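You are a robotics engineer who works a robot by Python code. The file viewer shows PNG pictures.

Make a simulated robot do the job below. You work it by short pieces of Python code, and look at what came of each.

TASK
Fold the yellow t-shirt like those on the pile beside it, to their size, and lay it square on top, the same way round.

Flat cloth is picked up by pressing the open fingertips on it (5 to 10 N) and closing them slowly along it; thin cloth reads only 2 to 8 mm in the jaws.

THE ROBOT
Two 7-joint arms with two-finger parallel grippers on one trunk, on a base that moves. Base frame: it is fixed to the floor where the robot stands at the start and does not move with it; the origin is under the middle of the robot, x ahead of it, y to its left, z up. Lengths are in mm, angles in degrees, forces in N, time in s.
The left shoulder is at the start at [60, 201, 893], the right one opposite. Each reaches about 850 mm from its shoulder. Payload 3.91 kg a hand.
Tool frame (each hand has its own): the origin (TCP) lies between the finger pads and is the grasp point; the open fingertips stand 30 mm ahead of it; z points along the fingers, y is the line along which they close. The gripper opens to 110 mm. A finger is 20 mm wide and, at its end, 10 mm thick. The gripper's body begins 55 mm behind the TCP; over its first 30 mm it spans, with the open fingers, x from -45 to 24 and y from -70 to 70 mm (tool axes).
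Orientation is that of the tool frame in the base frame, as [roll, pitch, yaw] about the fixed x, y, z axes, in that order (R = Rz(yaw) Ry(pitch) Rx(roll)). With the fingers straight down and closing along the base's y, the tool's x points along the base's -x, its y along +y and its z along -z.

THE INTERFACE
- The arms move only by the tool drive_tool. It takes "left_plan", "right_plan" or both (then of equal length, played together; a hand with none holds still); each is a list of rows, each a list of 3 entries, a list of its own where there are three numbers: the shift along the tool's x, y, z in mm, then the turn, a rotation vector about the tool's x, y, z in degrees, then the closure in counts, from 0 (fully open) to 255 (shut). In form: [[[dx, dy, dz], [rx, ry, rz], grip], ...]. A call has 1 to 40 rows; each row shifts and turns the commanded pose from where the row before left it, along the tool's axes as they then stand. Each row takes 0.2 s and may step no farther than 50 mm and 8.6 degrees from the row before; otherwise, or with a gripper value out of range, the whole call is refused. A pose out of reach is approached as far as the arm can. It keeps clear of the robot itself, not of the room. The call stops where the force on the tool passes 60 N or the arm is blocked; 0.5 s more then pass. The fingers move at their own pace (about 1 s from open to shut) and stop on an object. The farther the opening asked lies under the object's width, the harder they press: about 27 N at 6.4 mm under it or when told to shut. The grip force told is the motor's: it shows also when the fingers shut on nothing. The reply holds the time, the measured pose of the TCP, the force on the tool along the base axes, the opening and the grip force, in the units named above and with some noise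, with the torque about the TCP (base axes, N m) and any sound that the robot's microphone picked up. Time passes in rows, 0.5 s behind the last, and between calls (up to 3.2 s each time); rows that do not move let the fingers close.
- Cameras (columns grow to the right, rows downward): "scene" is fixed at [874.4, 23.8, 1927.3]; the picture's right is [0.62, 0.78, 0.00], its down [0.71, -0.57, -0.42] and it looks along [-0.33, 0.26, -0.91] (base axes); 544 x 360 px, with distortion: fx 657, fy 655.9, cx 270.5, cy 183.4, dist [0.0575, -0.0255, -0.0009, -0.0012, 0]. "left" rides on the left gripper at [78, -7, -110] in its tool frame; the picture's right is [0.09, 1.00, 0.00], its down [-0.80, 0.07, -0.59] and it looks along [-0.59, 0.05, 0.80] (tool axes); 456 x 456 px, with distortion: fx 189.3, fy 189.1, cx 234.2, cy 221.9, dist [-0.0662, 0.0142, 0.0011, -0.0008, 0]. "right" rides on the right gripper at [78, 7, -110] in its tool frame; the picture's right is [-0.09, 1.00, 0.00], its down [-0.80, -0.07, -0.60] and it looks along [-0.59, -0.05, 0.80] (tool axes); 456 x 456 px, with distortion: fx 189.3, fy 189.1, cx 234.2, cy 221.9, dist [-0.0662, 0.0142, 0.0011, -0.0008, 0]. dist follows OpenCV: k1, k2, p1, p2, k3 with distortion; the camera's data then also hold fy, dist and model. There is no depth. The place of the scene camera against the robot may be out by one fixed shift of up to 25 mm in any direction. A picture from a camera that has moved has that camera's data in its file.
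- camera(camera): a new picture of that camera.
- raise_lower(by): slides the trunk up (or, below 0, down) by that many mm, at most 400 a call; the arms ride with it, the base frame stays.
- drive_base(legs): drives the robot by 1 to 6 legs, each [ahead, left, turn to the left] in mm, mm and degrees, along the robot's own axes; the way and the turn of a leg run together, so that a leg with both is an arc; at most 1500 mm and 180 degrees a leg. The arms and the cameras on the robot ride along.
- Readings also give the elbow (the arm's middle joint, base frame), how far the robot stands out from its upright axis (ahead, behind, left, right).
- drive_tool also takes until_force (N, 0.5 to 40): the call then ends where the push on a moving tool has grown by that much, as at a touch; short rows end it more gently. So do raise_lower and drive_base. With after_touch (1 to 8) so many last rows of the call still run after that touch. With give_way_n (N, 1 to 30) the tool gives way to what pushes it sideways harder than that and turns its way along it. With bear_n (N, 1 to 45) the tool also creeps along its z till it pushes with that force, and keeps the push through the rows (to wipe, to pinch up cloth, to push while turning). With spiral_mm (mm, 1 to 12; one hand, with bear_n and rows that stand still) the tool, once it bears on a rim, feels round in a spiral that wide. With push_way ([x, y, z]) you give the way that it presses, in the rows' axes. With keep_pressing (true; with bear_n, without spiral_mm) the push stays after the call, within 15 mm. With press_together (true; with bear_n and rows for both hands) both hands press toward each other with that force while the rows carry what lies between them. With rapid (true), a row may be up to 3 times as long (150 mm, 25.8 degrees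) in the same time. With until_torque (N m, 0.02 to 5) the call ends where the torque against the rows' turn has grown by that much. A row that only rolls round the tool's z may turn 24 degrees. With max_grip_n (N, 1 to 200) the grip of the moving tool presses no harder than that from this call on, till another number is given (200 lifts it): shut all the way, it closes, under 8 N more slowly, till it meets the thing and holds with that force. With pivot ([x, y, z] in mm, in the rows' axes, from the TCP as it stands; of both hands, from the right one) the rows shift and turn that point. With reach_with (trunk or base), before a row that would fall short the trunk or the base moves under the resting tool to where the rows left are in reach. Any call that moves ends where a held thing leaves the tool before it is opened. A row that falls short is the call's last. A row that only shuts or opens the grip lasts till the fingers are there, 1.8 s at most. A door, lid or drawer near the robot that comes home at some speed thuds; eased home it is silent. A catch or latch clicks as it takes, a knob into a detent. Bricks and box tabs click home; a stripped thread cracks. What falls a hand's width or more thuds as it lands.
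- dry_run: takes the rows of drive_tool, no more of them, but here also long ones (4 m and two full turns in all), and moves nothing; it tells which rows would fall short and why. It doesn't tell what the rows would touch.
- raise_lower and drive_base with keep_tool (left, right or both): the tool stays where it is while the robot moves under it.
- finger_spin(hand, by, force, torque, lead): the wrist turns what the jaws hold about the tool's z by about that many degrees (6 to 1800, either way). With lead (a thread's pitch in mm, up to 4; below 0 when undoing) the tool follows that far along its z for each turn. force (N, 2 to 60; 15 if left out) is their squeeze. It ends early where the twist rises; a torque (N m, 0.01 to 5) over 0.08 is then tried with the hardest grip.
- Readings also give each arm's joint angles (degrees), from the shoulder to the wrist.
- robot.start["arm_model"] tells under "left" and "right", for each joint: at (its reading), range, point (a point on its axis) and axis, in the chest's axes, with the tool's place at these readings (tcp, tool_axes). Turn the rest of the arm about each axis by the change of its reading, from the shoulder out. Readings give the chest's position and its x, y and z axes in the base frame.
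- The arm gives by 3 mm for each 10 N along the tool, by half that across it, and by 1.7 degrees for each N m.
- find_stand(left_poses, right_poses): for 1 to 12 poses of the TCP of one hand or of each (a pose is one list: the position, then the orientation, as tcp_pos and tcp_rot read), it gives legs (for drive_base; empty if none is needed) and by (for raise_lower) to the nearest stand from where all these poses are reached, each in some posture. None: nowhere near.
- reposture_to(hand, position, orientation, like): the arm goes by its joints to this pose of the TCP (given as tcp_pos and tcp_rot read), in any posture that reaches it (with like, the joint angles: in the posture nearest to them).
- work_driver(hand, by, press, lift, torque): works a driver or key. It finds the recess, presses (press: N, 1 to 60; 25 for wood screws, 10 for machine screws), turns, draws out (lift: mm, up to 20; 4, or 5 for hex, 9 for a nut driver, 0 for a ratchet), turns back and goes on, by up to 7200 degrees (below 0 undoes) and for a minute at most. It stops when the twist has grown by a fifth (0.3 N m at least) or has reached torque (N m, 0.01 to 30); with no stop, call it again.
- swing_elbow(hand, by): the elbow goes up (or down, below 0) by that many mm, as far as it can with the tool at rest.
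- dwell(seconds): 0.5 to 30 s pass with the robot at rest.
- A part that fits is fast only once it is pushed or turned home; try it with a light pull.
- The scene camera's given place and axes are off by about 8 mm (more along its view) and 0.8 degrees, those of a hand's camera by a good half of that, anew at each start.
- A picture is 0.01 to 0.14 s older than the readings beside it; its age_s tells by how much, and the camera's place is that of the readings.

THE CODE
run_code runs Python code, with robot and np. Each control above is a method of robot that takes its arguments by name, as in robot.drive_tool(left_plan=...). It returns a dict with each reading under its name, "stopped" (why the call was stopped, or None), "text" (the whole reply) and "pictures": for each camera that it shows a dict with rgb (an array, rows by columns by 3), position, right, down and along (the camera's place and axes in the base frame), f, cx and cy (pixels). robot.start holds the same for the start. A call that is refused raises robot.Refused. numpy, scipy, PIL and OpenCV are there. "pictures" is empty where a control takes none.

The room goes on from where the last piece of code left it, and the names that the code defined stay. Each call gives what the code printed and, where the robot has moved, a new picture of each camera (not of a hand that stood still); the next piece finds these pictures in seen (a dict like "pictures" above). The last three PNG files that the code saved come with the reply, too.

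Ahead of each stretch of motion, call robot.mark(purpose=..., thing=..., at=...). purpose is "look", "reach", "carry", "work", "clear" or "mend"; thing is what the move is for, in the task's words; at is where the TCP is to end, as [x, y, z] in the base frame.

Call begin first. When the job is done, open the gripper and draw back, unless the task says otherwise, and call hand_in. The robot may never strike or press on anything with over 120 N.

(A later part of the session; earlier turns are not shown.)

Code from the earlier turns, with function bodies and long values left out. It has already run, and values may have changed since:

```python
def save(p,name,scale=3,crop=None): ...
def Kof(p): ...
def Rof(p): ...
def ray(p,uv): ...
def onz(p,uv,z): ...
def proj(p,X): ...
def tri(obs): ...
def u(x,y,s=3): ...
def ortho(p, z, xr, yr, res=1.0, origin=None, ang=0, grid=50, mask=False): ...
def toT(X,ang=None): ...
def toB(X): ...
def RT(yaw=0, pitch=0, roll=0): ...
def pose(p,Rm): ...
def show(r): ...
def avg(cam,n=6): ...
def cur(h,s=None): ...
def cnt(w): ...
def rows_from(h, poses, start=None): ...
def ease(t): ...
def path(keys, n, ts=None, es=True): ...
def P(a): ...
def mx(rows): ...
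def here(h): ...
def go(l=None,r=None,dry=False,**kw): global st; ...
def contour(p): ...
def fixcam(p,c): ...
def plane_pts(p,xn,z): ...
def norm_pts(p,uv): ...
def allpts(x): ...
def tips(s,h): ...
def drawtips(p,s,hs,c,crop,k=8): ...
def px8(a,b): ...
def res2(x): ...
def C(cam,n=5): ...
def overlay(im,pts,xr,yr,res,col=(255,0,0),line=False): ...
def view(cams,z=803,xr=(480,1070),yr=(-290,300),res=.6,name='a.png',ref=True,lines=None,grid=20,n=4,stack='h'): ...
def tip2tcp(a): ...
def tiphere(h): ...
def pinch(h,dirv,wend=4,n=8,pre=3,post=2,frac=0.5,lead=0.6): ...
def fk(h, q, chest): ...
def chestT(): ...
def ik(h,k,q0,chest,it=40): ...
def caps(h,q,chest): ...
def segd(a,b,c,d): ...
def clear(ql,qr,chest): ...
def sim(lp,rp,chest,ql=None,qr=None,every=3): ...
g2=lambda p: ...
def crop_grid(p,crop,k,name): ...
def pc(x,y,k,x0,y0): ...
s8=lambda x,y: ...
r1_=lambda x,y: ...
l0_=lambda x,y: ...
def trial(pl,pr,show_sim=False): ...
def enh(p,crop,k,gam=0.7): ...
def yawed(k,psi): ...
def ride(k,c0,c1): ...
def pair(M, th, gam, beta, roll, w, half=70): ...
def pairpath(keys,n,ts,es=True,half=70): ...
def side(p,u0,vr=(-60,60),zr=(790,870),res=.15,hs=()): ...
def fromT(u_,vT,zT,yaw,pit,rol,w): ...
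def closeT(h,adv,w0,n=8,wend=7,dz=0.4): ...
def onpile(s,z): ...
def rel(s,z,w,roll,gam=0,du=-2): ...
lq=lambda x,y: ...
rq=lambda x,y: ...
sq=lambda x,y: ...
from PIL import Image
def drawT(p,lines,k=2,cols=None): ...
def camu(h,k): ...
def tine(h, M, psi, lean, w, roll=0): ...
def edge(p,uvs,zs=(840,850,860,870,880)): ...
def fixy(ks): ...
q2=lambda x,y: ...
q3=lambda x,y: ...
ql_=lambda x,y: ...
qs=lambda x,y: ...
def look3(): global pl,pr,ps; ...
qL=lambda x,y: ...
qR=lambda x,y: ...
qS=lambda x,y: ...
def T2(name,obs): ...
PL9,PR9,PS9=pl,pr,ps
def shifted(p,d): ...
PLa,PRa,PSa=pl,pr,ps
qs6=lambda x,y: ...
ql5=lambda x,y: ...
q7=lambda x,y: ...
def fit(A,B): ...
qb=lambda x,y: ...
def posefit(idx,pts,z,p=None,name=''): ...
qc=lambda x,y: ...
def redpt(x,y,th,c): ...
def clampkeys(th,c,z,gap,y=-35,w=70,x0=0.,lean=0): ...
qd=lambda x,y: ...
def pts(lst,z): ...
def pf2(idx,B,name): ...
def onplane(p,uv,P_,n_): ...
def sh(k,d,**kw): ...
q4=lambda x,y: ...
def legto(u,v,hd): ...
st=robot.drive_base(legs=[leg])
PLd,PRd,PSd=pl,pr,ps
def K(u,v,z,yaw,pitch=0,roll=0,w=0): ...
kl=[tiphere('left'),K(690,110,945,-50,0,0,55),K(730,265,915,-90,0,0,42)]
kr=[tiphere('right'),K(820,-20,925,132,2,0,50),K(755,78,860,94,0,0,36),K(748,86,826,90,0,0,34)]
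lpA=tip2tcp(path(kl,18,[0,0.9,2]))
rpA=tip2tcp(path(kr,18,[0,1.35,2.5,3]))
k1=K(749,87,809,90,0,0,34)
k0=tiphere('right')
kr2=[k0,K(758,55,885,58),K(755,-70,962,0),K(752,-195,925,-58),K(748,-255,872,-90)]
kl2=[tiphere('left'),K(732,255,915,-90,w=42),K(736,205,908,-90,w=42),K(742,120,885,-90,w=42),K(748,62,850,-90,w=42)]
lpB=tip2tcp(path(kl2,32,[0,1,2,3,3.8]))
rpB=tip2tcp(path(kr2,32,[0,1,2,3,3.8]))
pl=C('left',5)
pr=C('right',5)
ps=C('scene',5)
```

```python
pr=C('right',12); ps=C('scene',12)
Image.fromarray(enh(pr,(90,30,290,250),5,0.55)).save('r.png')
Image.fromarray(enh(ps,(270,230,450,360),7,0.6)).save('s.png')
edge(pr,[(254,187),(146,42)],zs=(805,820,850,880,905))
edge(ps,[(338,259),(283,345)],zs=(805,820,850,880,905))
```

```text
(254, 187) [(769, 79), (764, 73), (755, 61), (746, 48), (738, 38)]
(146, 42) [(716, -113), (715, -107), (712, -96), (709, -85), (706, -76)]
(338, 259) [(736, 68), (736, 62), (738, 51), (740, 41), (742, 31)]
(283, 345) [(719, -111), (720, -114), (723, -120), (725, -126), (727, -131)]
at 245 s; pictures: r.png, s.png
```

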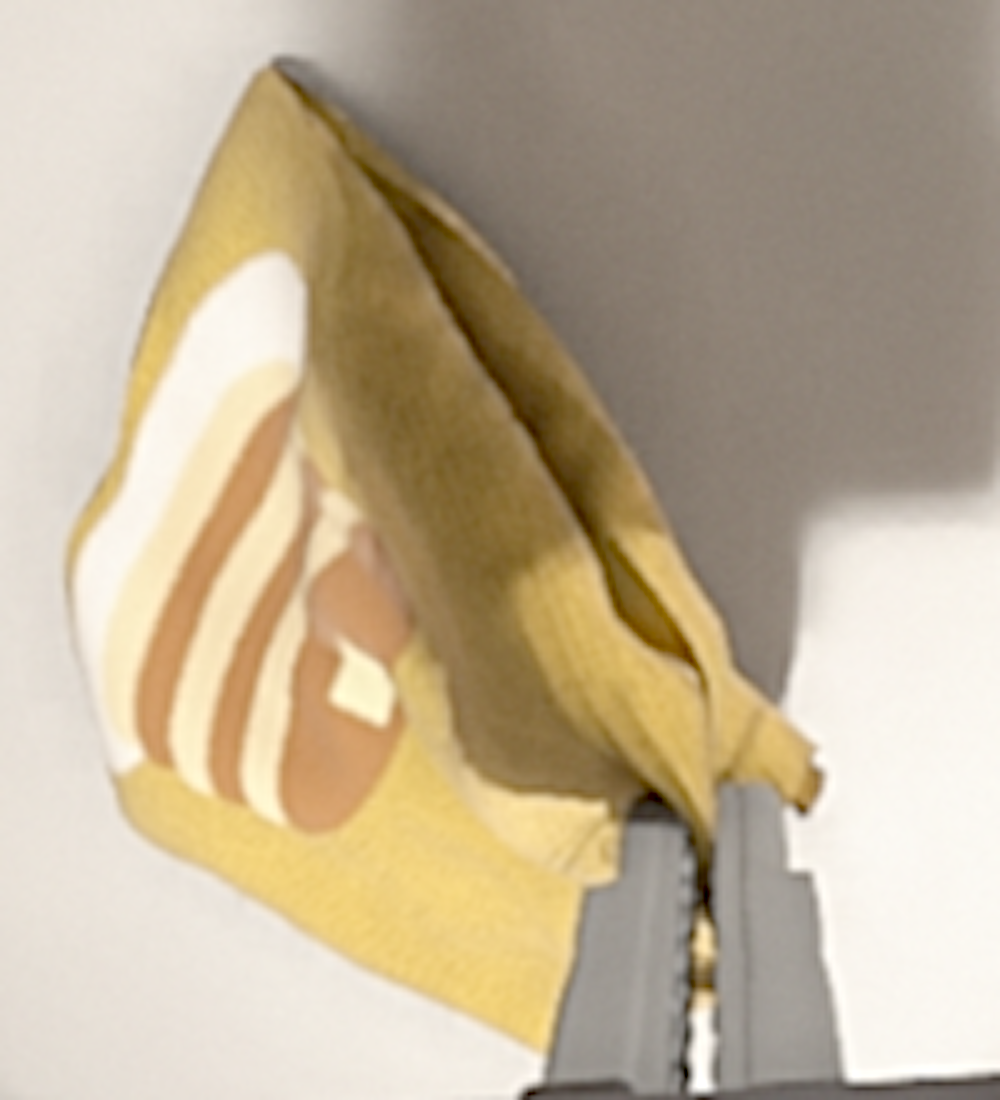

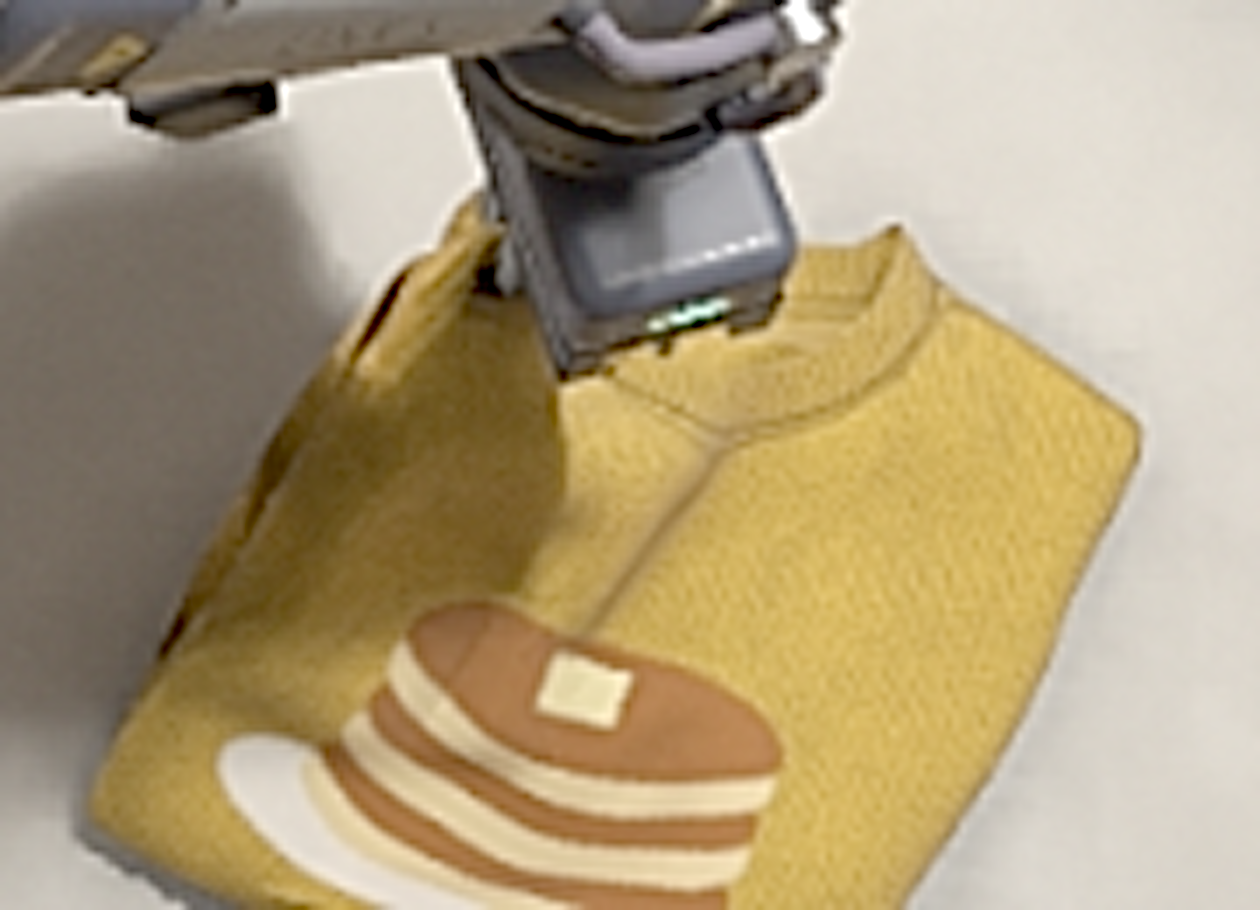

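```python
k0=tiphere('right')
kr=[k0,K(754,62,868,66),K(755,78,812,80)]
r1=tip2tcp(path(kr,9,[0,1,2]))
r2=tip2tcp(np.array([K(753,78,813,80,w=14),K(752,78,815,80,w=16),K(752,78,816,80,w=16)]))
robot.mark(purpose='mend',thing='yellow t-shirt',at=list(toB(r2[-1][:3])))
go(None,np.vstack([r1,r2]))
pr=C('right',10); ps=C('scene',10)
Image.fromarray(enh(pr,(150,100,310,250),7,0.55)).save('r.png')
Image.fromarray(enh(ps,(270,215,450,360),7,0.6)).save('s.png')
```

```text
max step {'right_plan': (np.float64(15.7), np.float64(5.7))}
left T [733.2 246.  944.7] rot [179.8, 0.1, 113.1] F [-0.3, -0.1, 0.1] w 42.3 g 0.1 q [23.4, 36.8, 21.5, 107.0, -47.8, 46.6, -60.2]
right T [752.9  78.6 845.6] rot [-180.0, -0.2, -76.4] F [-0.1, 0.1, 0.3] w 15.7 g 0.0 q [-23.5, 74.4, 11.8, 78.2, -42.3, 46.4, -17.9]
stopped None t 247.3 base [270.7, 103.4, 23.5] chest [270.0, 105.3, 1137.4] trunk [-581.0, 9.0]
["right joints allow a turn about the tool's z of: [250.0, -160.0]"]
at 247 s; pictures: scene, right, r.png, s.png
```

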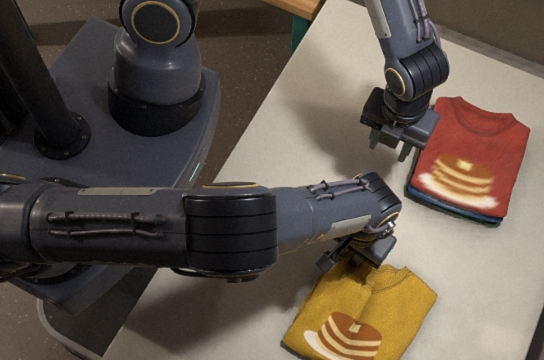

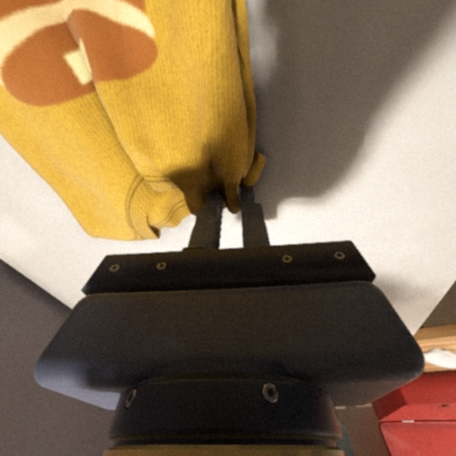

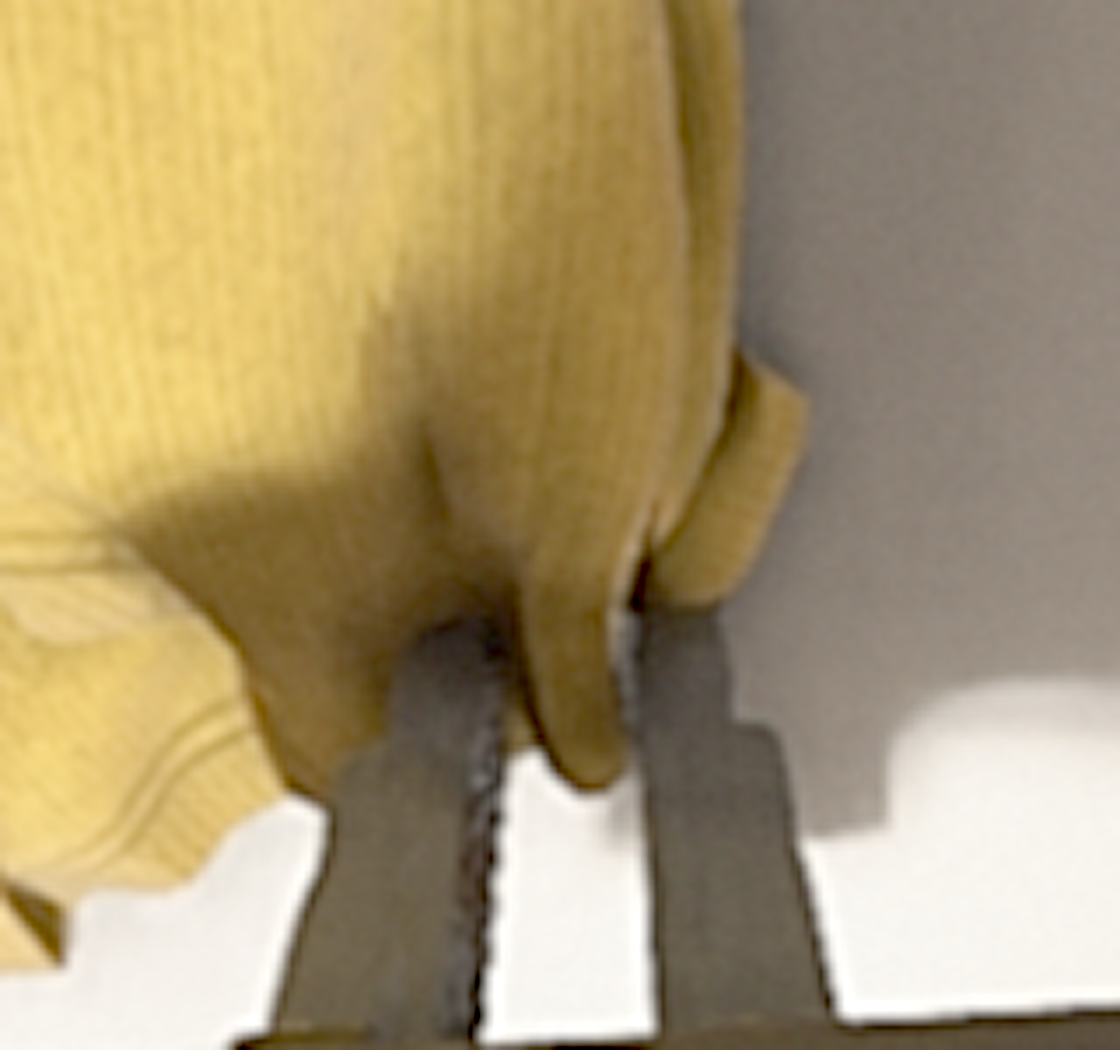

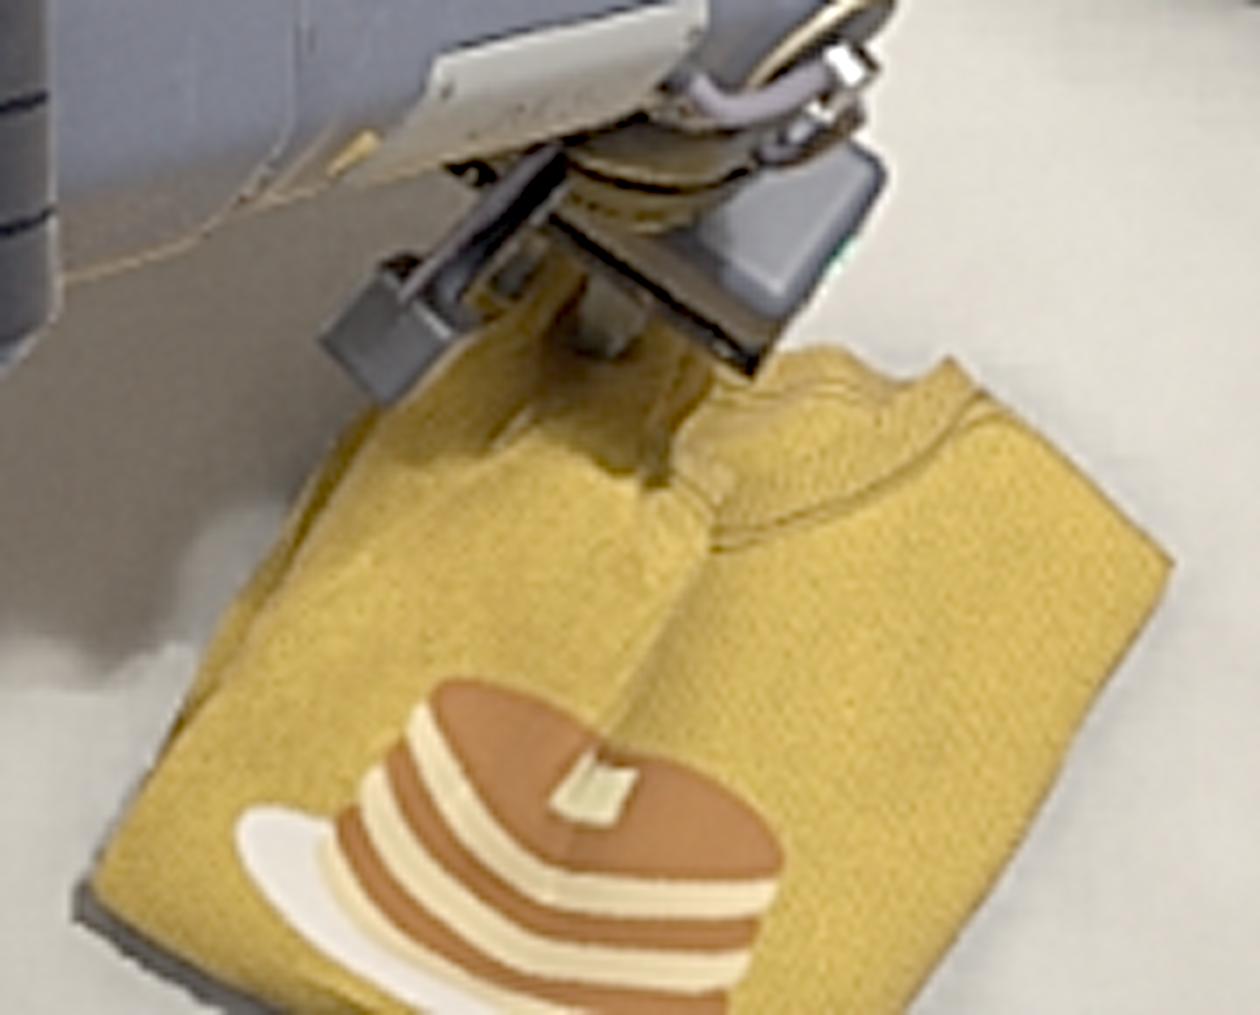

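```python
r0=tip2tcp(np.array([K(752.5,81,816,80,w=16),K(752.5,83,816,80,w=14),K(752.5,83,816,80,w=7),K(752.5,83,816,80,w=0),K(752.5,83,816,80,w=0),K(752.5,83,816,80,w=0)]))
go(None,r0)
if st['right_grip_width']>2:
    kr2=[tiphere('right'),K(752,52,885,52),K(748,-70,958,-2),K(745,-190,925,-58),K(742,-250,872,-90)]
    kl2=[tiphere('left'),K(733,244,915,-90,w=42),K(734,205,908,-90,w=42),K(738,130,890,-90,w=42),K(742,72,865,-90,w=42)]
    lpB=tip2tcp(path(kl2,35,[0,1,2,3,3.8]));rpB=tip2tcp(path(kr2,35,[0,1,2,3,3.8]))
    print(mx(rows_from('right',P(rpB))))
    go(lpB[:13],rpB[:13])
pr=C('right',6); ps=C('scene',6)
Image.fromarray(enh(pr,(90,30,310,250),5,0.55)).save('r.png')
Image.fromarray(enh(ps,(270,215,450,360),7,0.6)).save('s.png')
```

```text
max step {'right_plan': (np.float64(2.5), np.float64(0.4))}
left T [733.2 246.  944.7] rot [179.8, 0.1, 113.1] F [-0.3, -0.2, 0.3] w 42.3 g 0.0 q [23.4, 36.8, 21.5, 107.0, -47.8, 46.6, -60.2]
right T [752.4  83.4 846.5] rot [179.8, 0.3, -76.9] F [0.0, -0.2, 0.3] w 3.9 g 26.6 q [-23.7, 74.6, 12.1, 77.8, -42.0, 46.4, -17.5]
stopped None t 249.2 base [270.7, 103.4, 23.5] chest [270.0, 105.2, 1137.4] trunk [-581.0, 9.0]
["right joints allow a turn about the tool's z of: [250.0, -170.0]"]
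(np.float64(23.2), np.float64(8.4))
max step {'left_plan': (np.float64(3.4), np.float64(0.3)), 'right_plan': (np.float64(18.2), np.float64(6.5))}
left T [733.4 238.9 943.4] rot [-179.9, -0.3, 113.1] F [-0.3, -0.2, 0.3] w 42.3 g 0.0 q [22.1, 37.3, 21.2, 107.0, -48.2, 47.0, -58.7]
right T [750.8  28.2 938.4] rot [180.0, -0.1, -117.0] F [0.2, -0.1, -0.1] w 3.9 g 27.4 q [-25.0, 57.6, 6.8, 88.0, -31.4, 49.2, 13.3]
stopped None t 252.2 base [270.6, 103.4, 23.5] chest [270.0, 104.8, 1136.6] trunk [-581.0, 9.0]
["left joints allow a turn about the tool's z of: [120.0, -320.0]", "right joints allow a turn about the tool's z of: [220.0, -200.0]"]
at 253 s; pictures: scene, right, left, r.png, s.png
```

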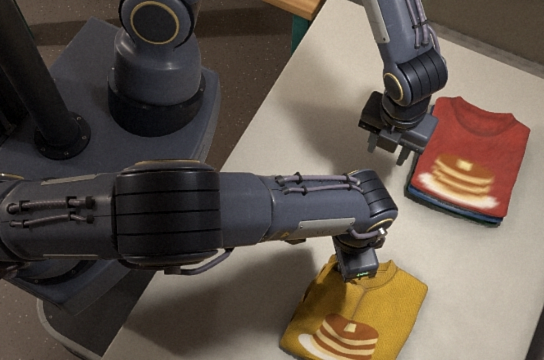

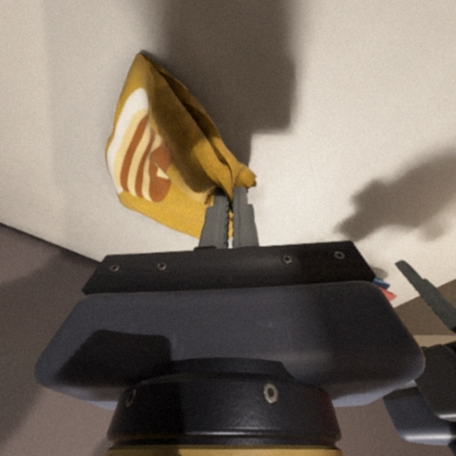

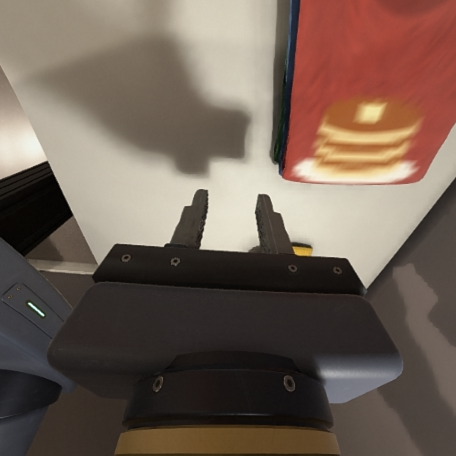

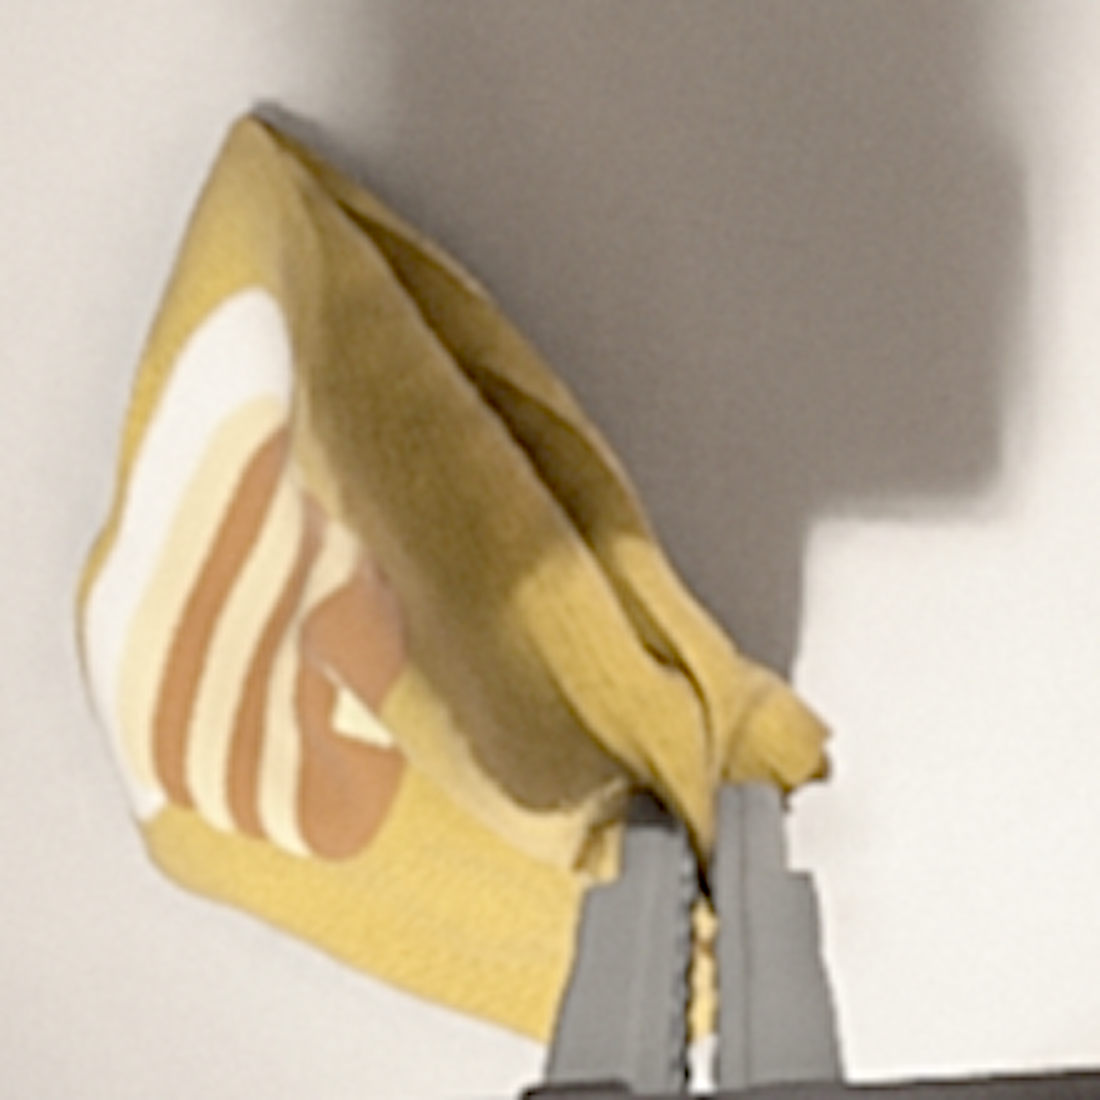

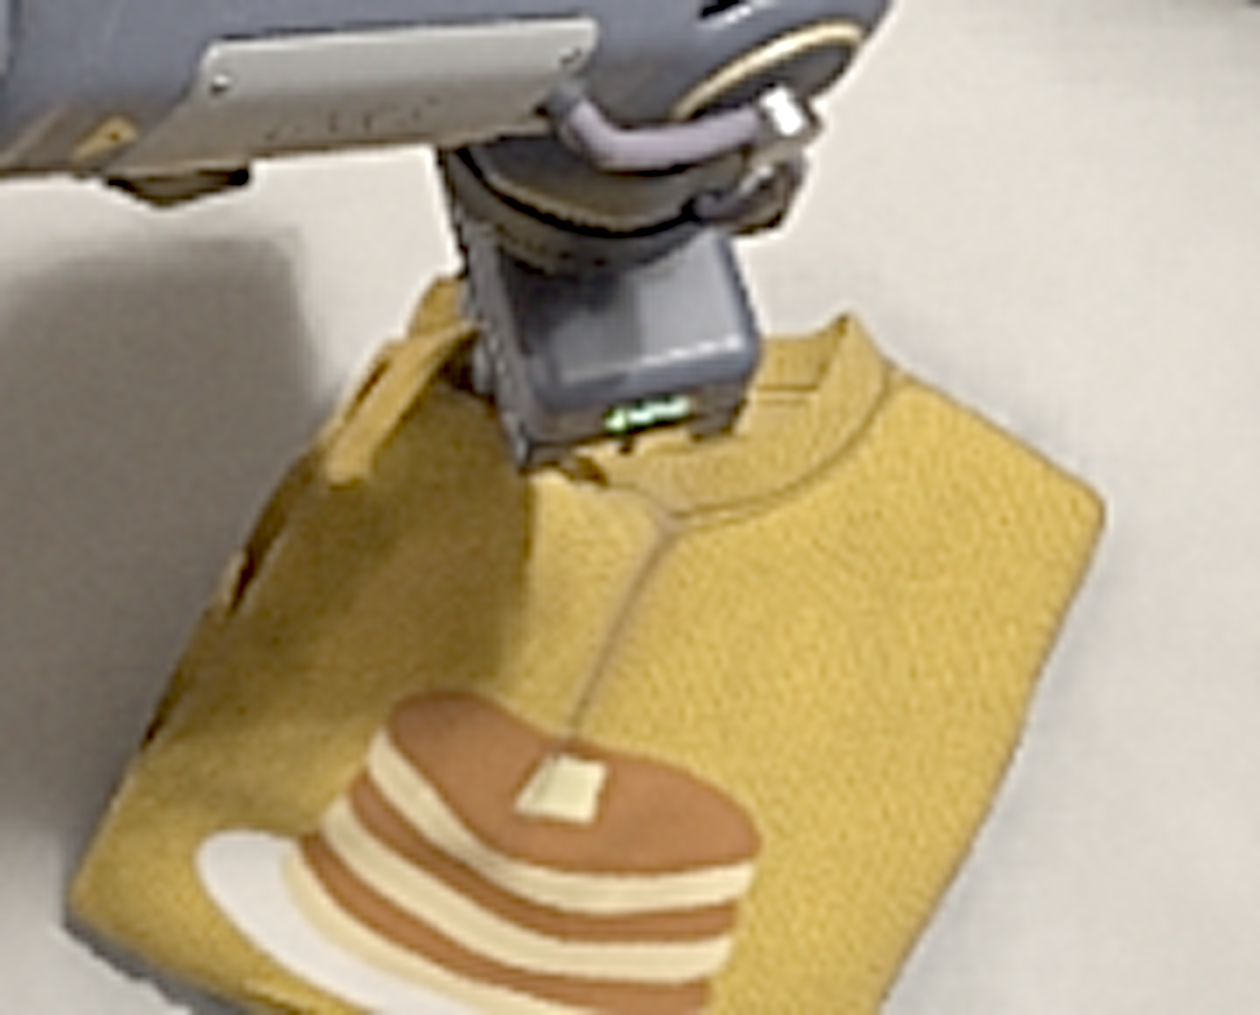

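```python
kr=[tiphere('right'),K(745,-25,965,15),K(735,-70,1005,-10)]
rp=tip2tcp(path(kr,9,[0,1,2]))
go(None,rp)
pr=C('right',8); ps=C('scene',8); pl=C('left',8)
Image.fromarray(enh(pr,(110,60,330,270),5,0.55)).save('r.png')
Image.fromarray(enh(ps,(240,215,450,360),6,0.6)).save('s.png')
```

```text
max step {'right_plan': (np.float64(20.6), np.float64(7.2))}
left T [733.5 238.8 943.5] rot [-179.9, -0.3, 113.1] F [-0.5, 0.0, 0.4] w 42.3 g 0.0 q [22.1, 37.3, 21.3, 106.9, -48.1, 47.0, -58.7]
right T [ 735.1  -70.2 1035.5] rot [-179.9, 0.1, -166.6] F [0.2, 0.1, -0.3] w 3.6 g 26.8 q [-26.8, 36.6, -4.2, 98.7, -19.8, 54.4, 46.1]
stopped None t 254.8 base [270.7, 103.4, 23.5] chest [269.9, 104.7, 1136.6] trunk [-581.0, 9.0]
["right joints allow a turn about the tool's z of: [190.0, -250.0]"]
at 258 s; pictures: scene, right, r.png, s.png
```

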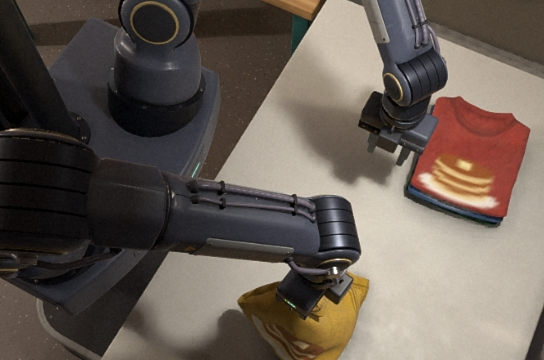

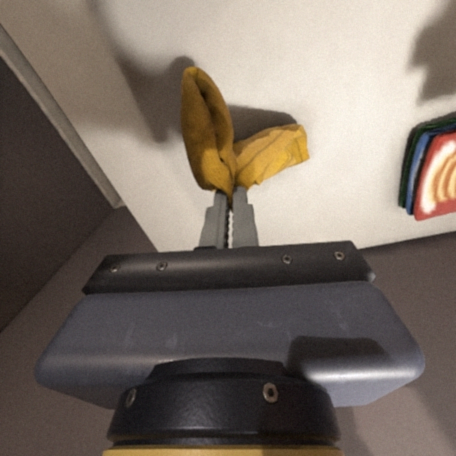

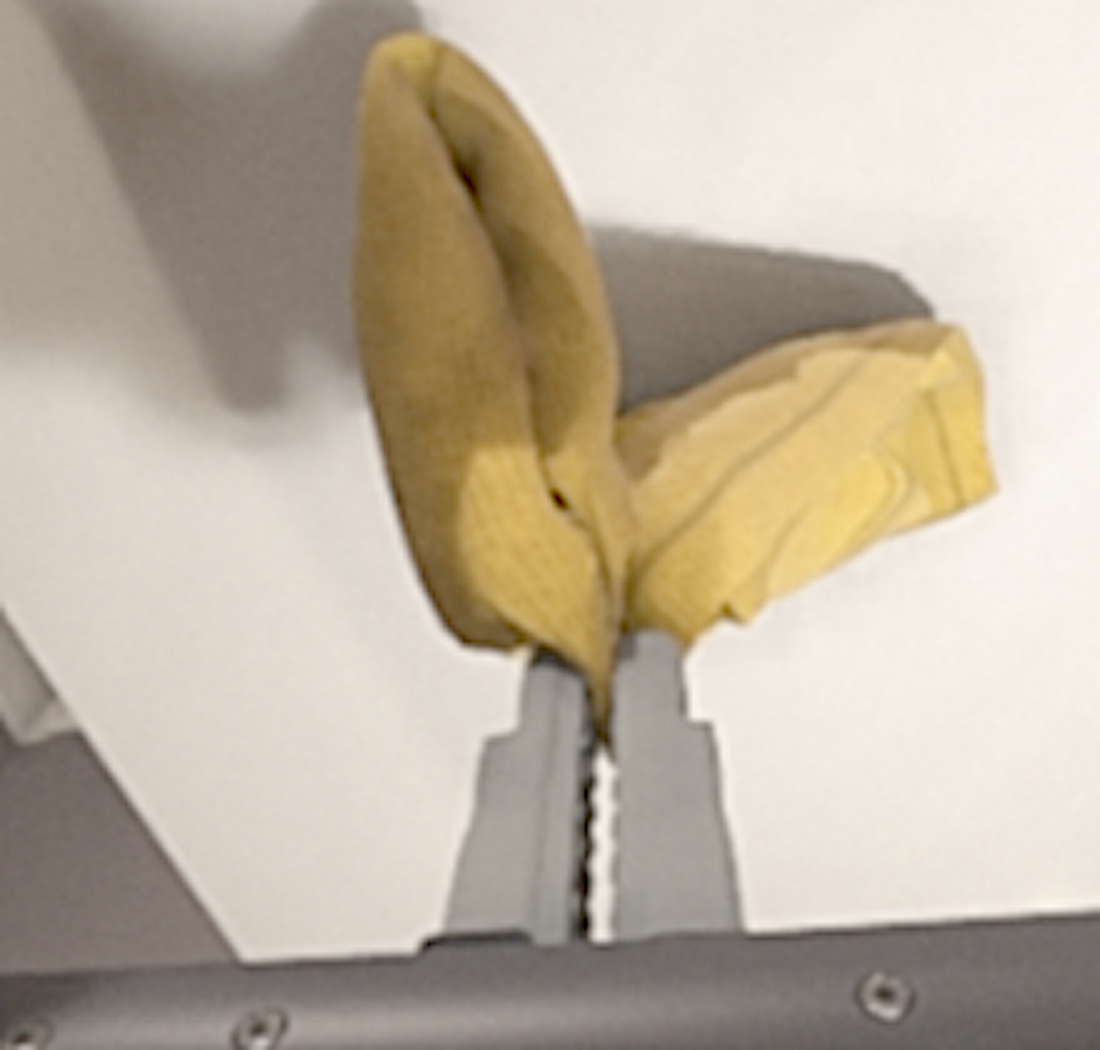

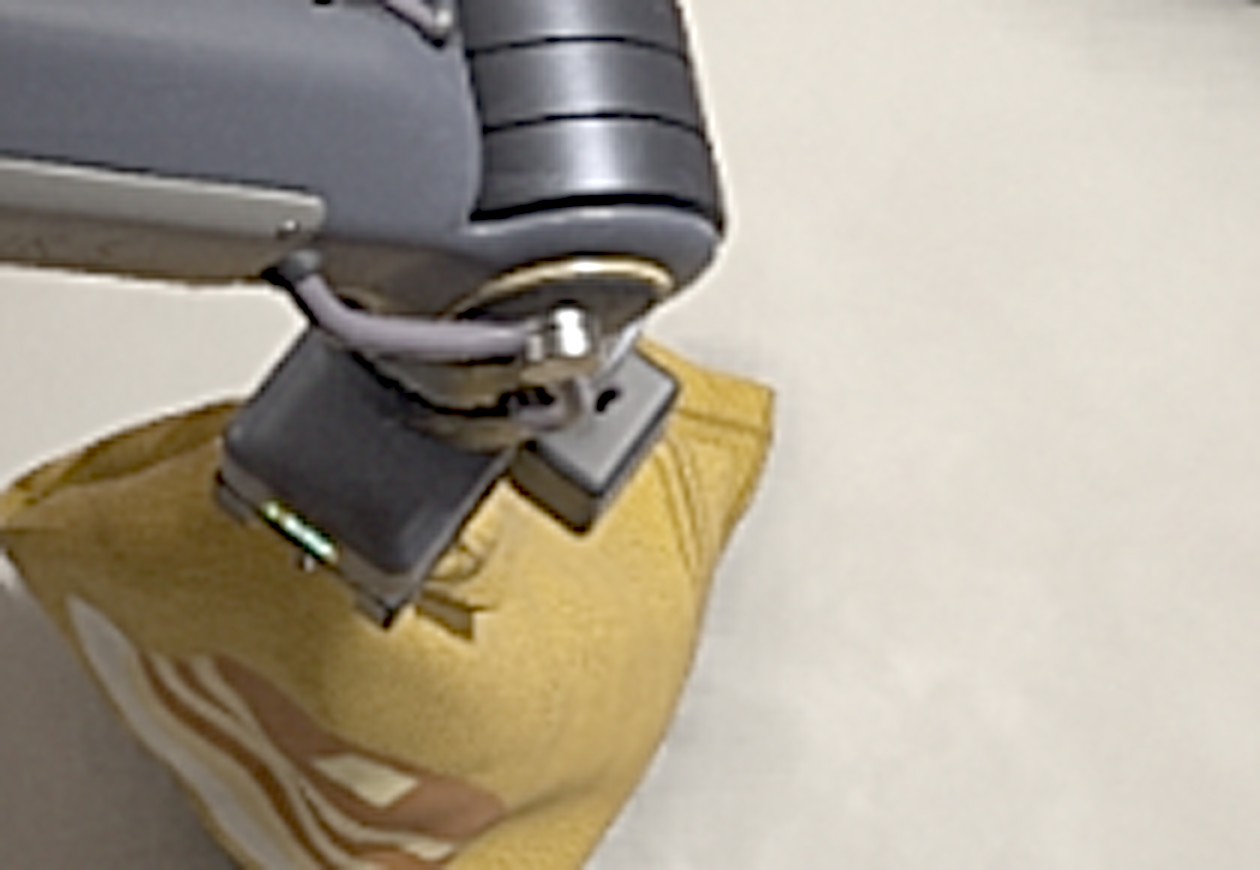

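```python
pr=C('right',30)
Image.fromarray(enh(pr,(195,140,275,220),14,0.8)).save('r.png')
Image.fromarray(enh(PLd,(250,175,345,215),14,0.55)).save('a.png')
Image.fromarray(np.vstack([enh(PLa,(0,70,90,150),8,0.6)[:640,:720],enh(PL9,(180,210,270,260),8,0.6)[:,:720]])).save('l.png')
print(st['text'])
```

```text
time_s: 254.8
left_tcp_pos: [579.2, 509.4, 943.5]
left_tcp_rot: [-179.9, -0.3, 113.1]
left_contact_force: [-0.5, 0.0, 0.4]
left_wrist_torque: [0.01, -0.06, 0.0]
left_grip_width: 42.3
left_grasp_force: 0.0
left_joint angles: [22.1, 37.3, 21.3, 106.9, -48.1, 47.0, -58.7]
left_elbow: [352.0, 538.0, 1363.0]
right_tcp_pos: [702.9, 226.3, 1035.5]
right_tcp_rot: [-179.9, 0.1, -166.6]
right_contact_force: [0.2, 0.1, -0.3]
right_wrist_torque: [-0.01, 0.01, 0.06]
right_grip_width: 3.6
right_grasp_force: 26.8
right_joint angles: [-26.8, 36.6, -4.2, 98.7, -19.8, 54.4, 46.1]
right_elbow: [571.0, 6.0, 1423.0]
right joints allow a turn about the tool's z of: [190.0, -250.0]
trunk travel left (down, up): [-581.0, 9.0]
robot x, y, heading: [270.7, 103.4, 23.5]
stands out: [500.0, 290.0, 440.0, 290.0]
chest position: [269.9, 104.7, 1136.6]
chest axes: [[0.9182, 0.3961, -0.0021], [-0.3961, 0.9182, -0.0006], [0.0016, 0.0014, 1.0]]
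at 264 s; pictures: r.png, a.png, l.png
```

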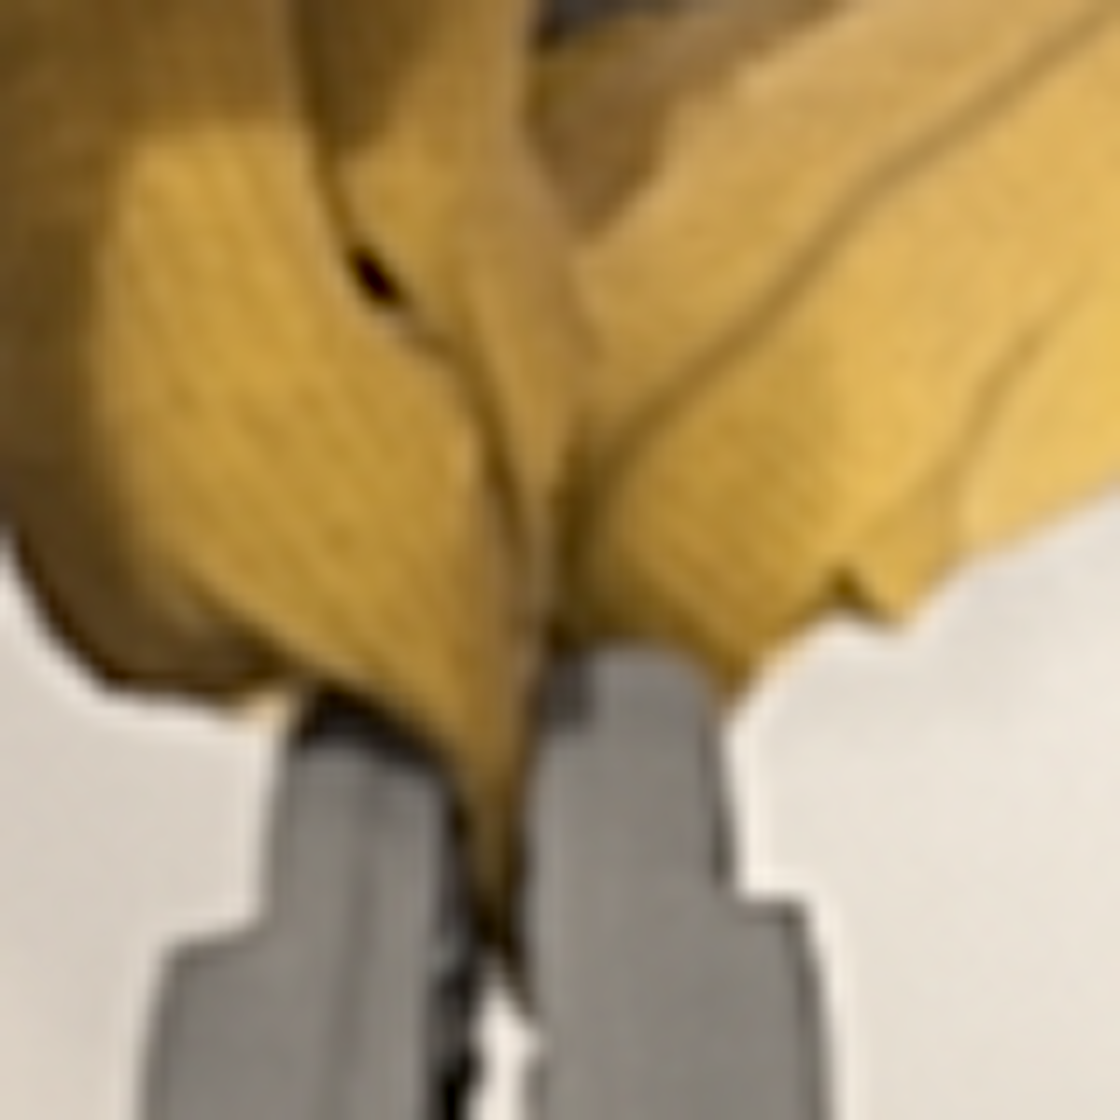

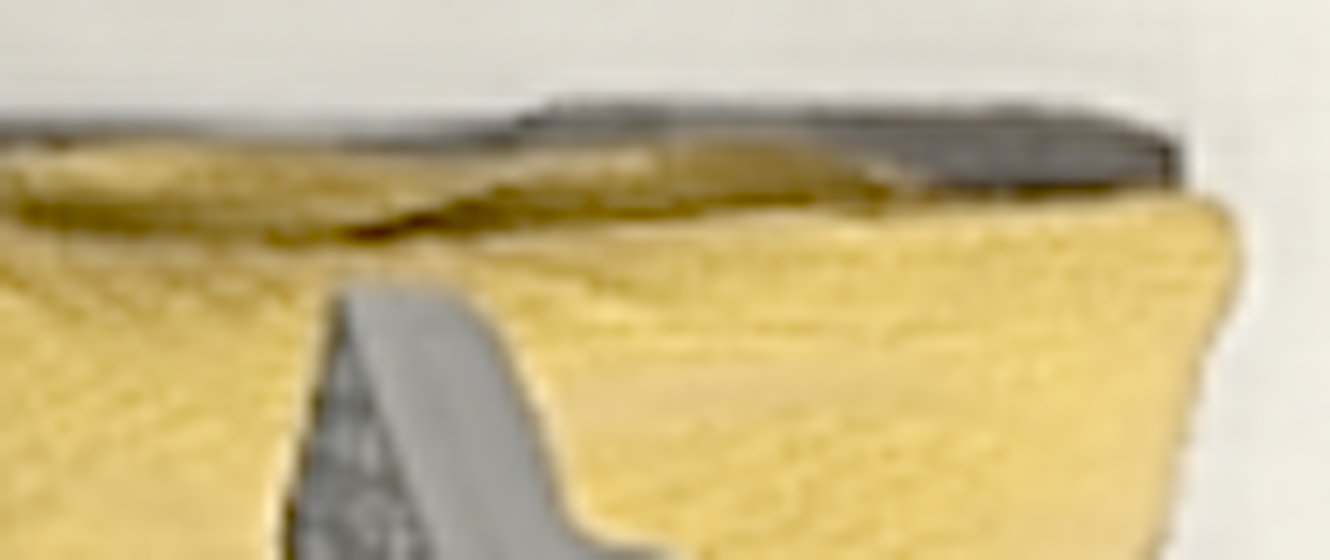

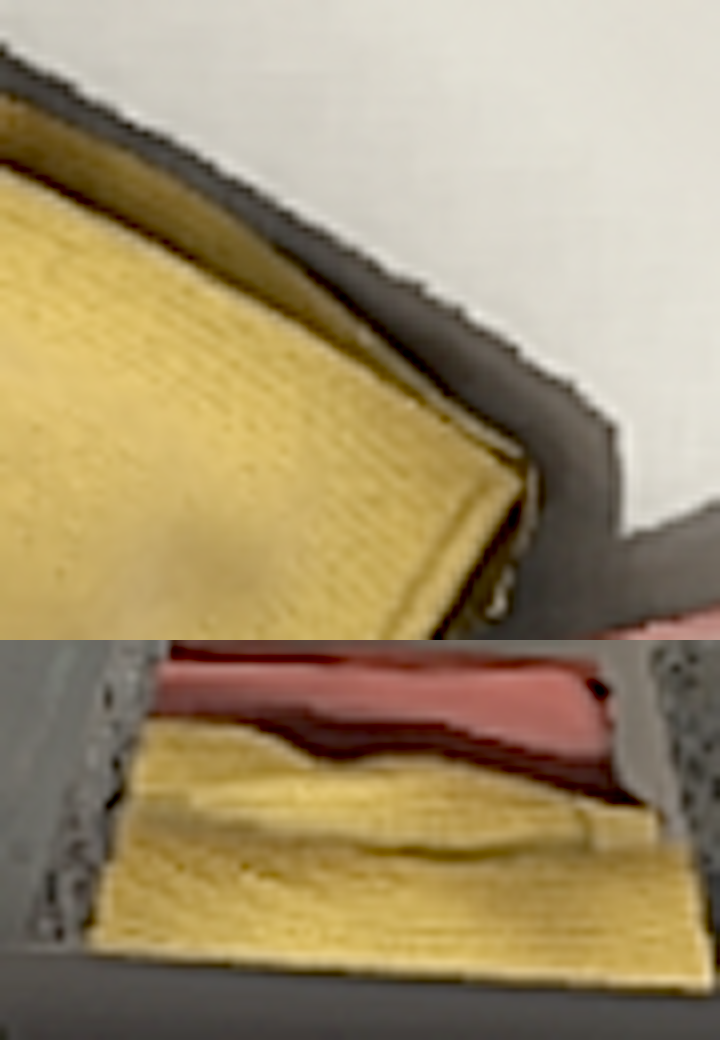

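```python
ps=C('scene',10);pl=C('left',8)
T2('hem far corner',[(pr,pc(997,490,5,110,60)),(ps,pc(773,425,6,240,215))])
T2('hem far corner b',[(pr,pc(960,328,5,110,60)),(ps,pc(773,392,6,240,215))])
T2('near fold corner',[(pr,pc(405,38,5,110,60)),(ps,pc(3,500,6,240,215))])
Image.fromarray(enh(pr,(230,105,330,195),11,0.9)).save('r.png')
Image.fromarray(enh(ps,(320,255,390,330),13,0.8)).save('s.png')
view([pr,ps],z=808,xr=(720,900),yr=(-70,110),res=0.25,name='a.png',ref=False)
```

```text
hem far corner [803.  58. 791.] [4.1, 4.1]
hem far corner b [794. 121. 590.] [12.8, 12.8]
near fold corner [628. -91. 875.] [1.4, 1.4]
at 269 s; pictures: r.png, s.png, a.png
```

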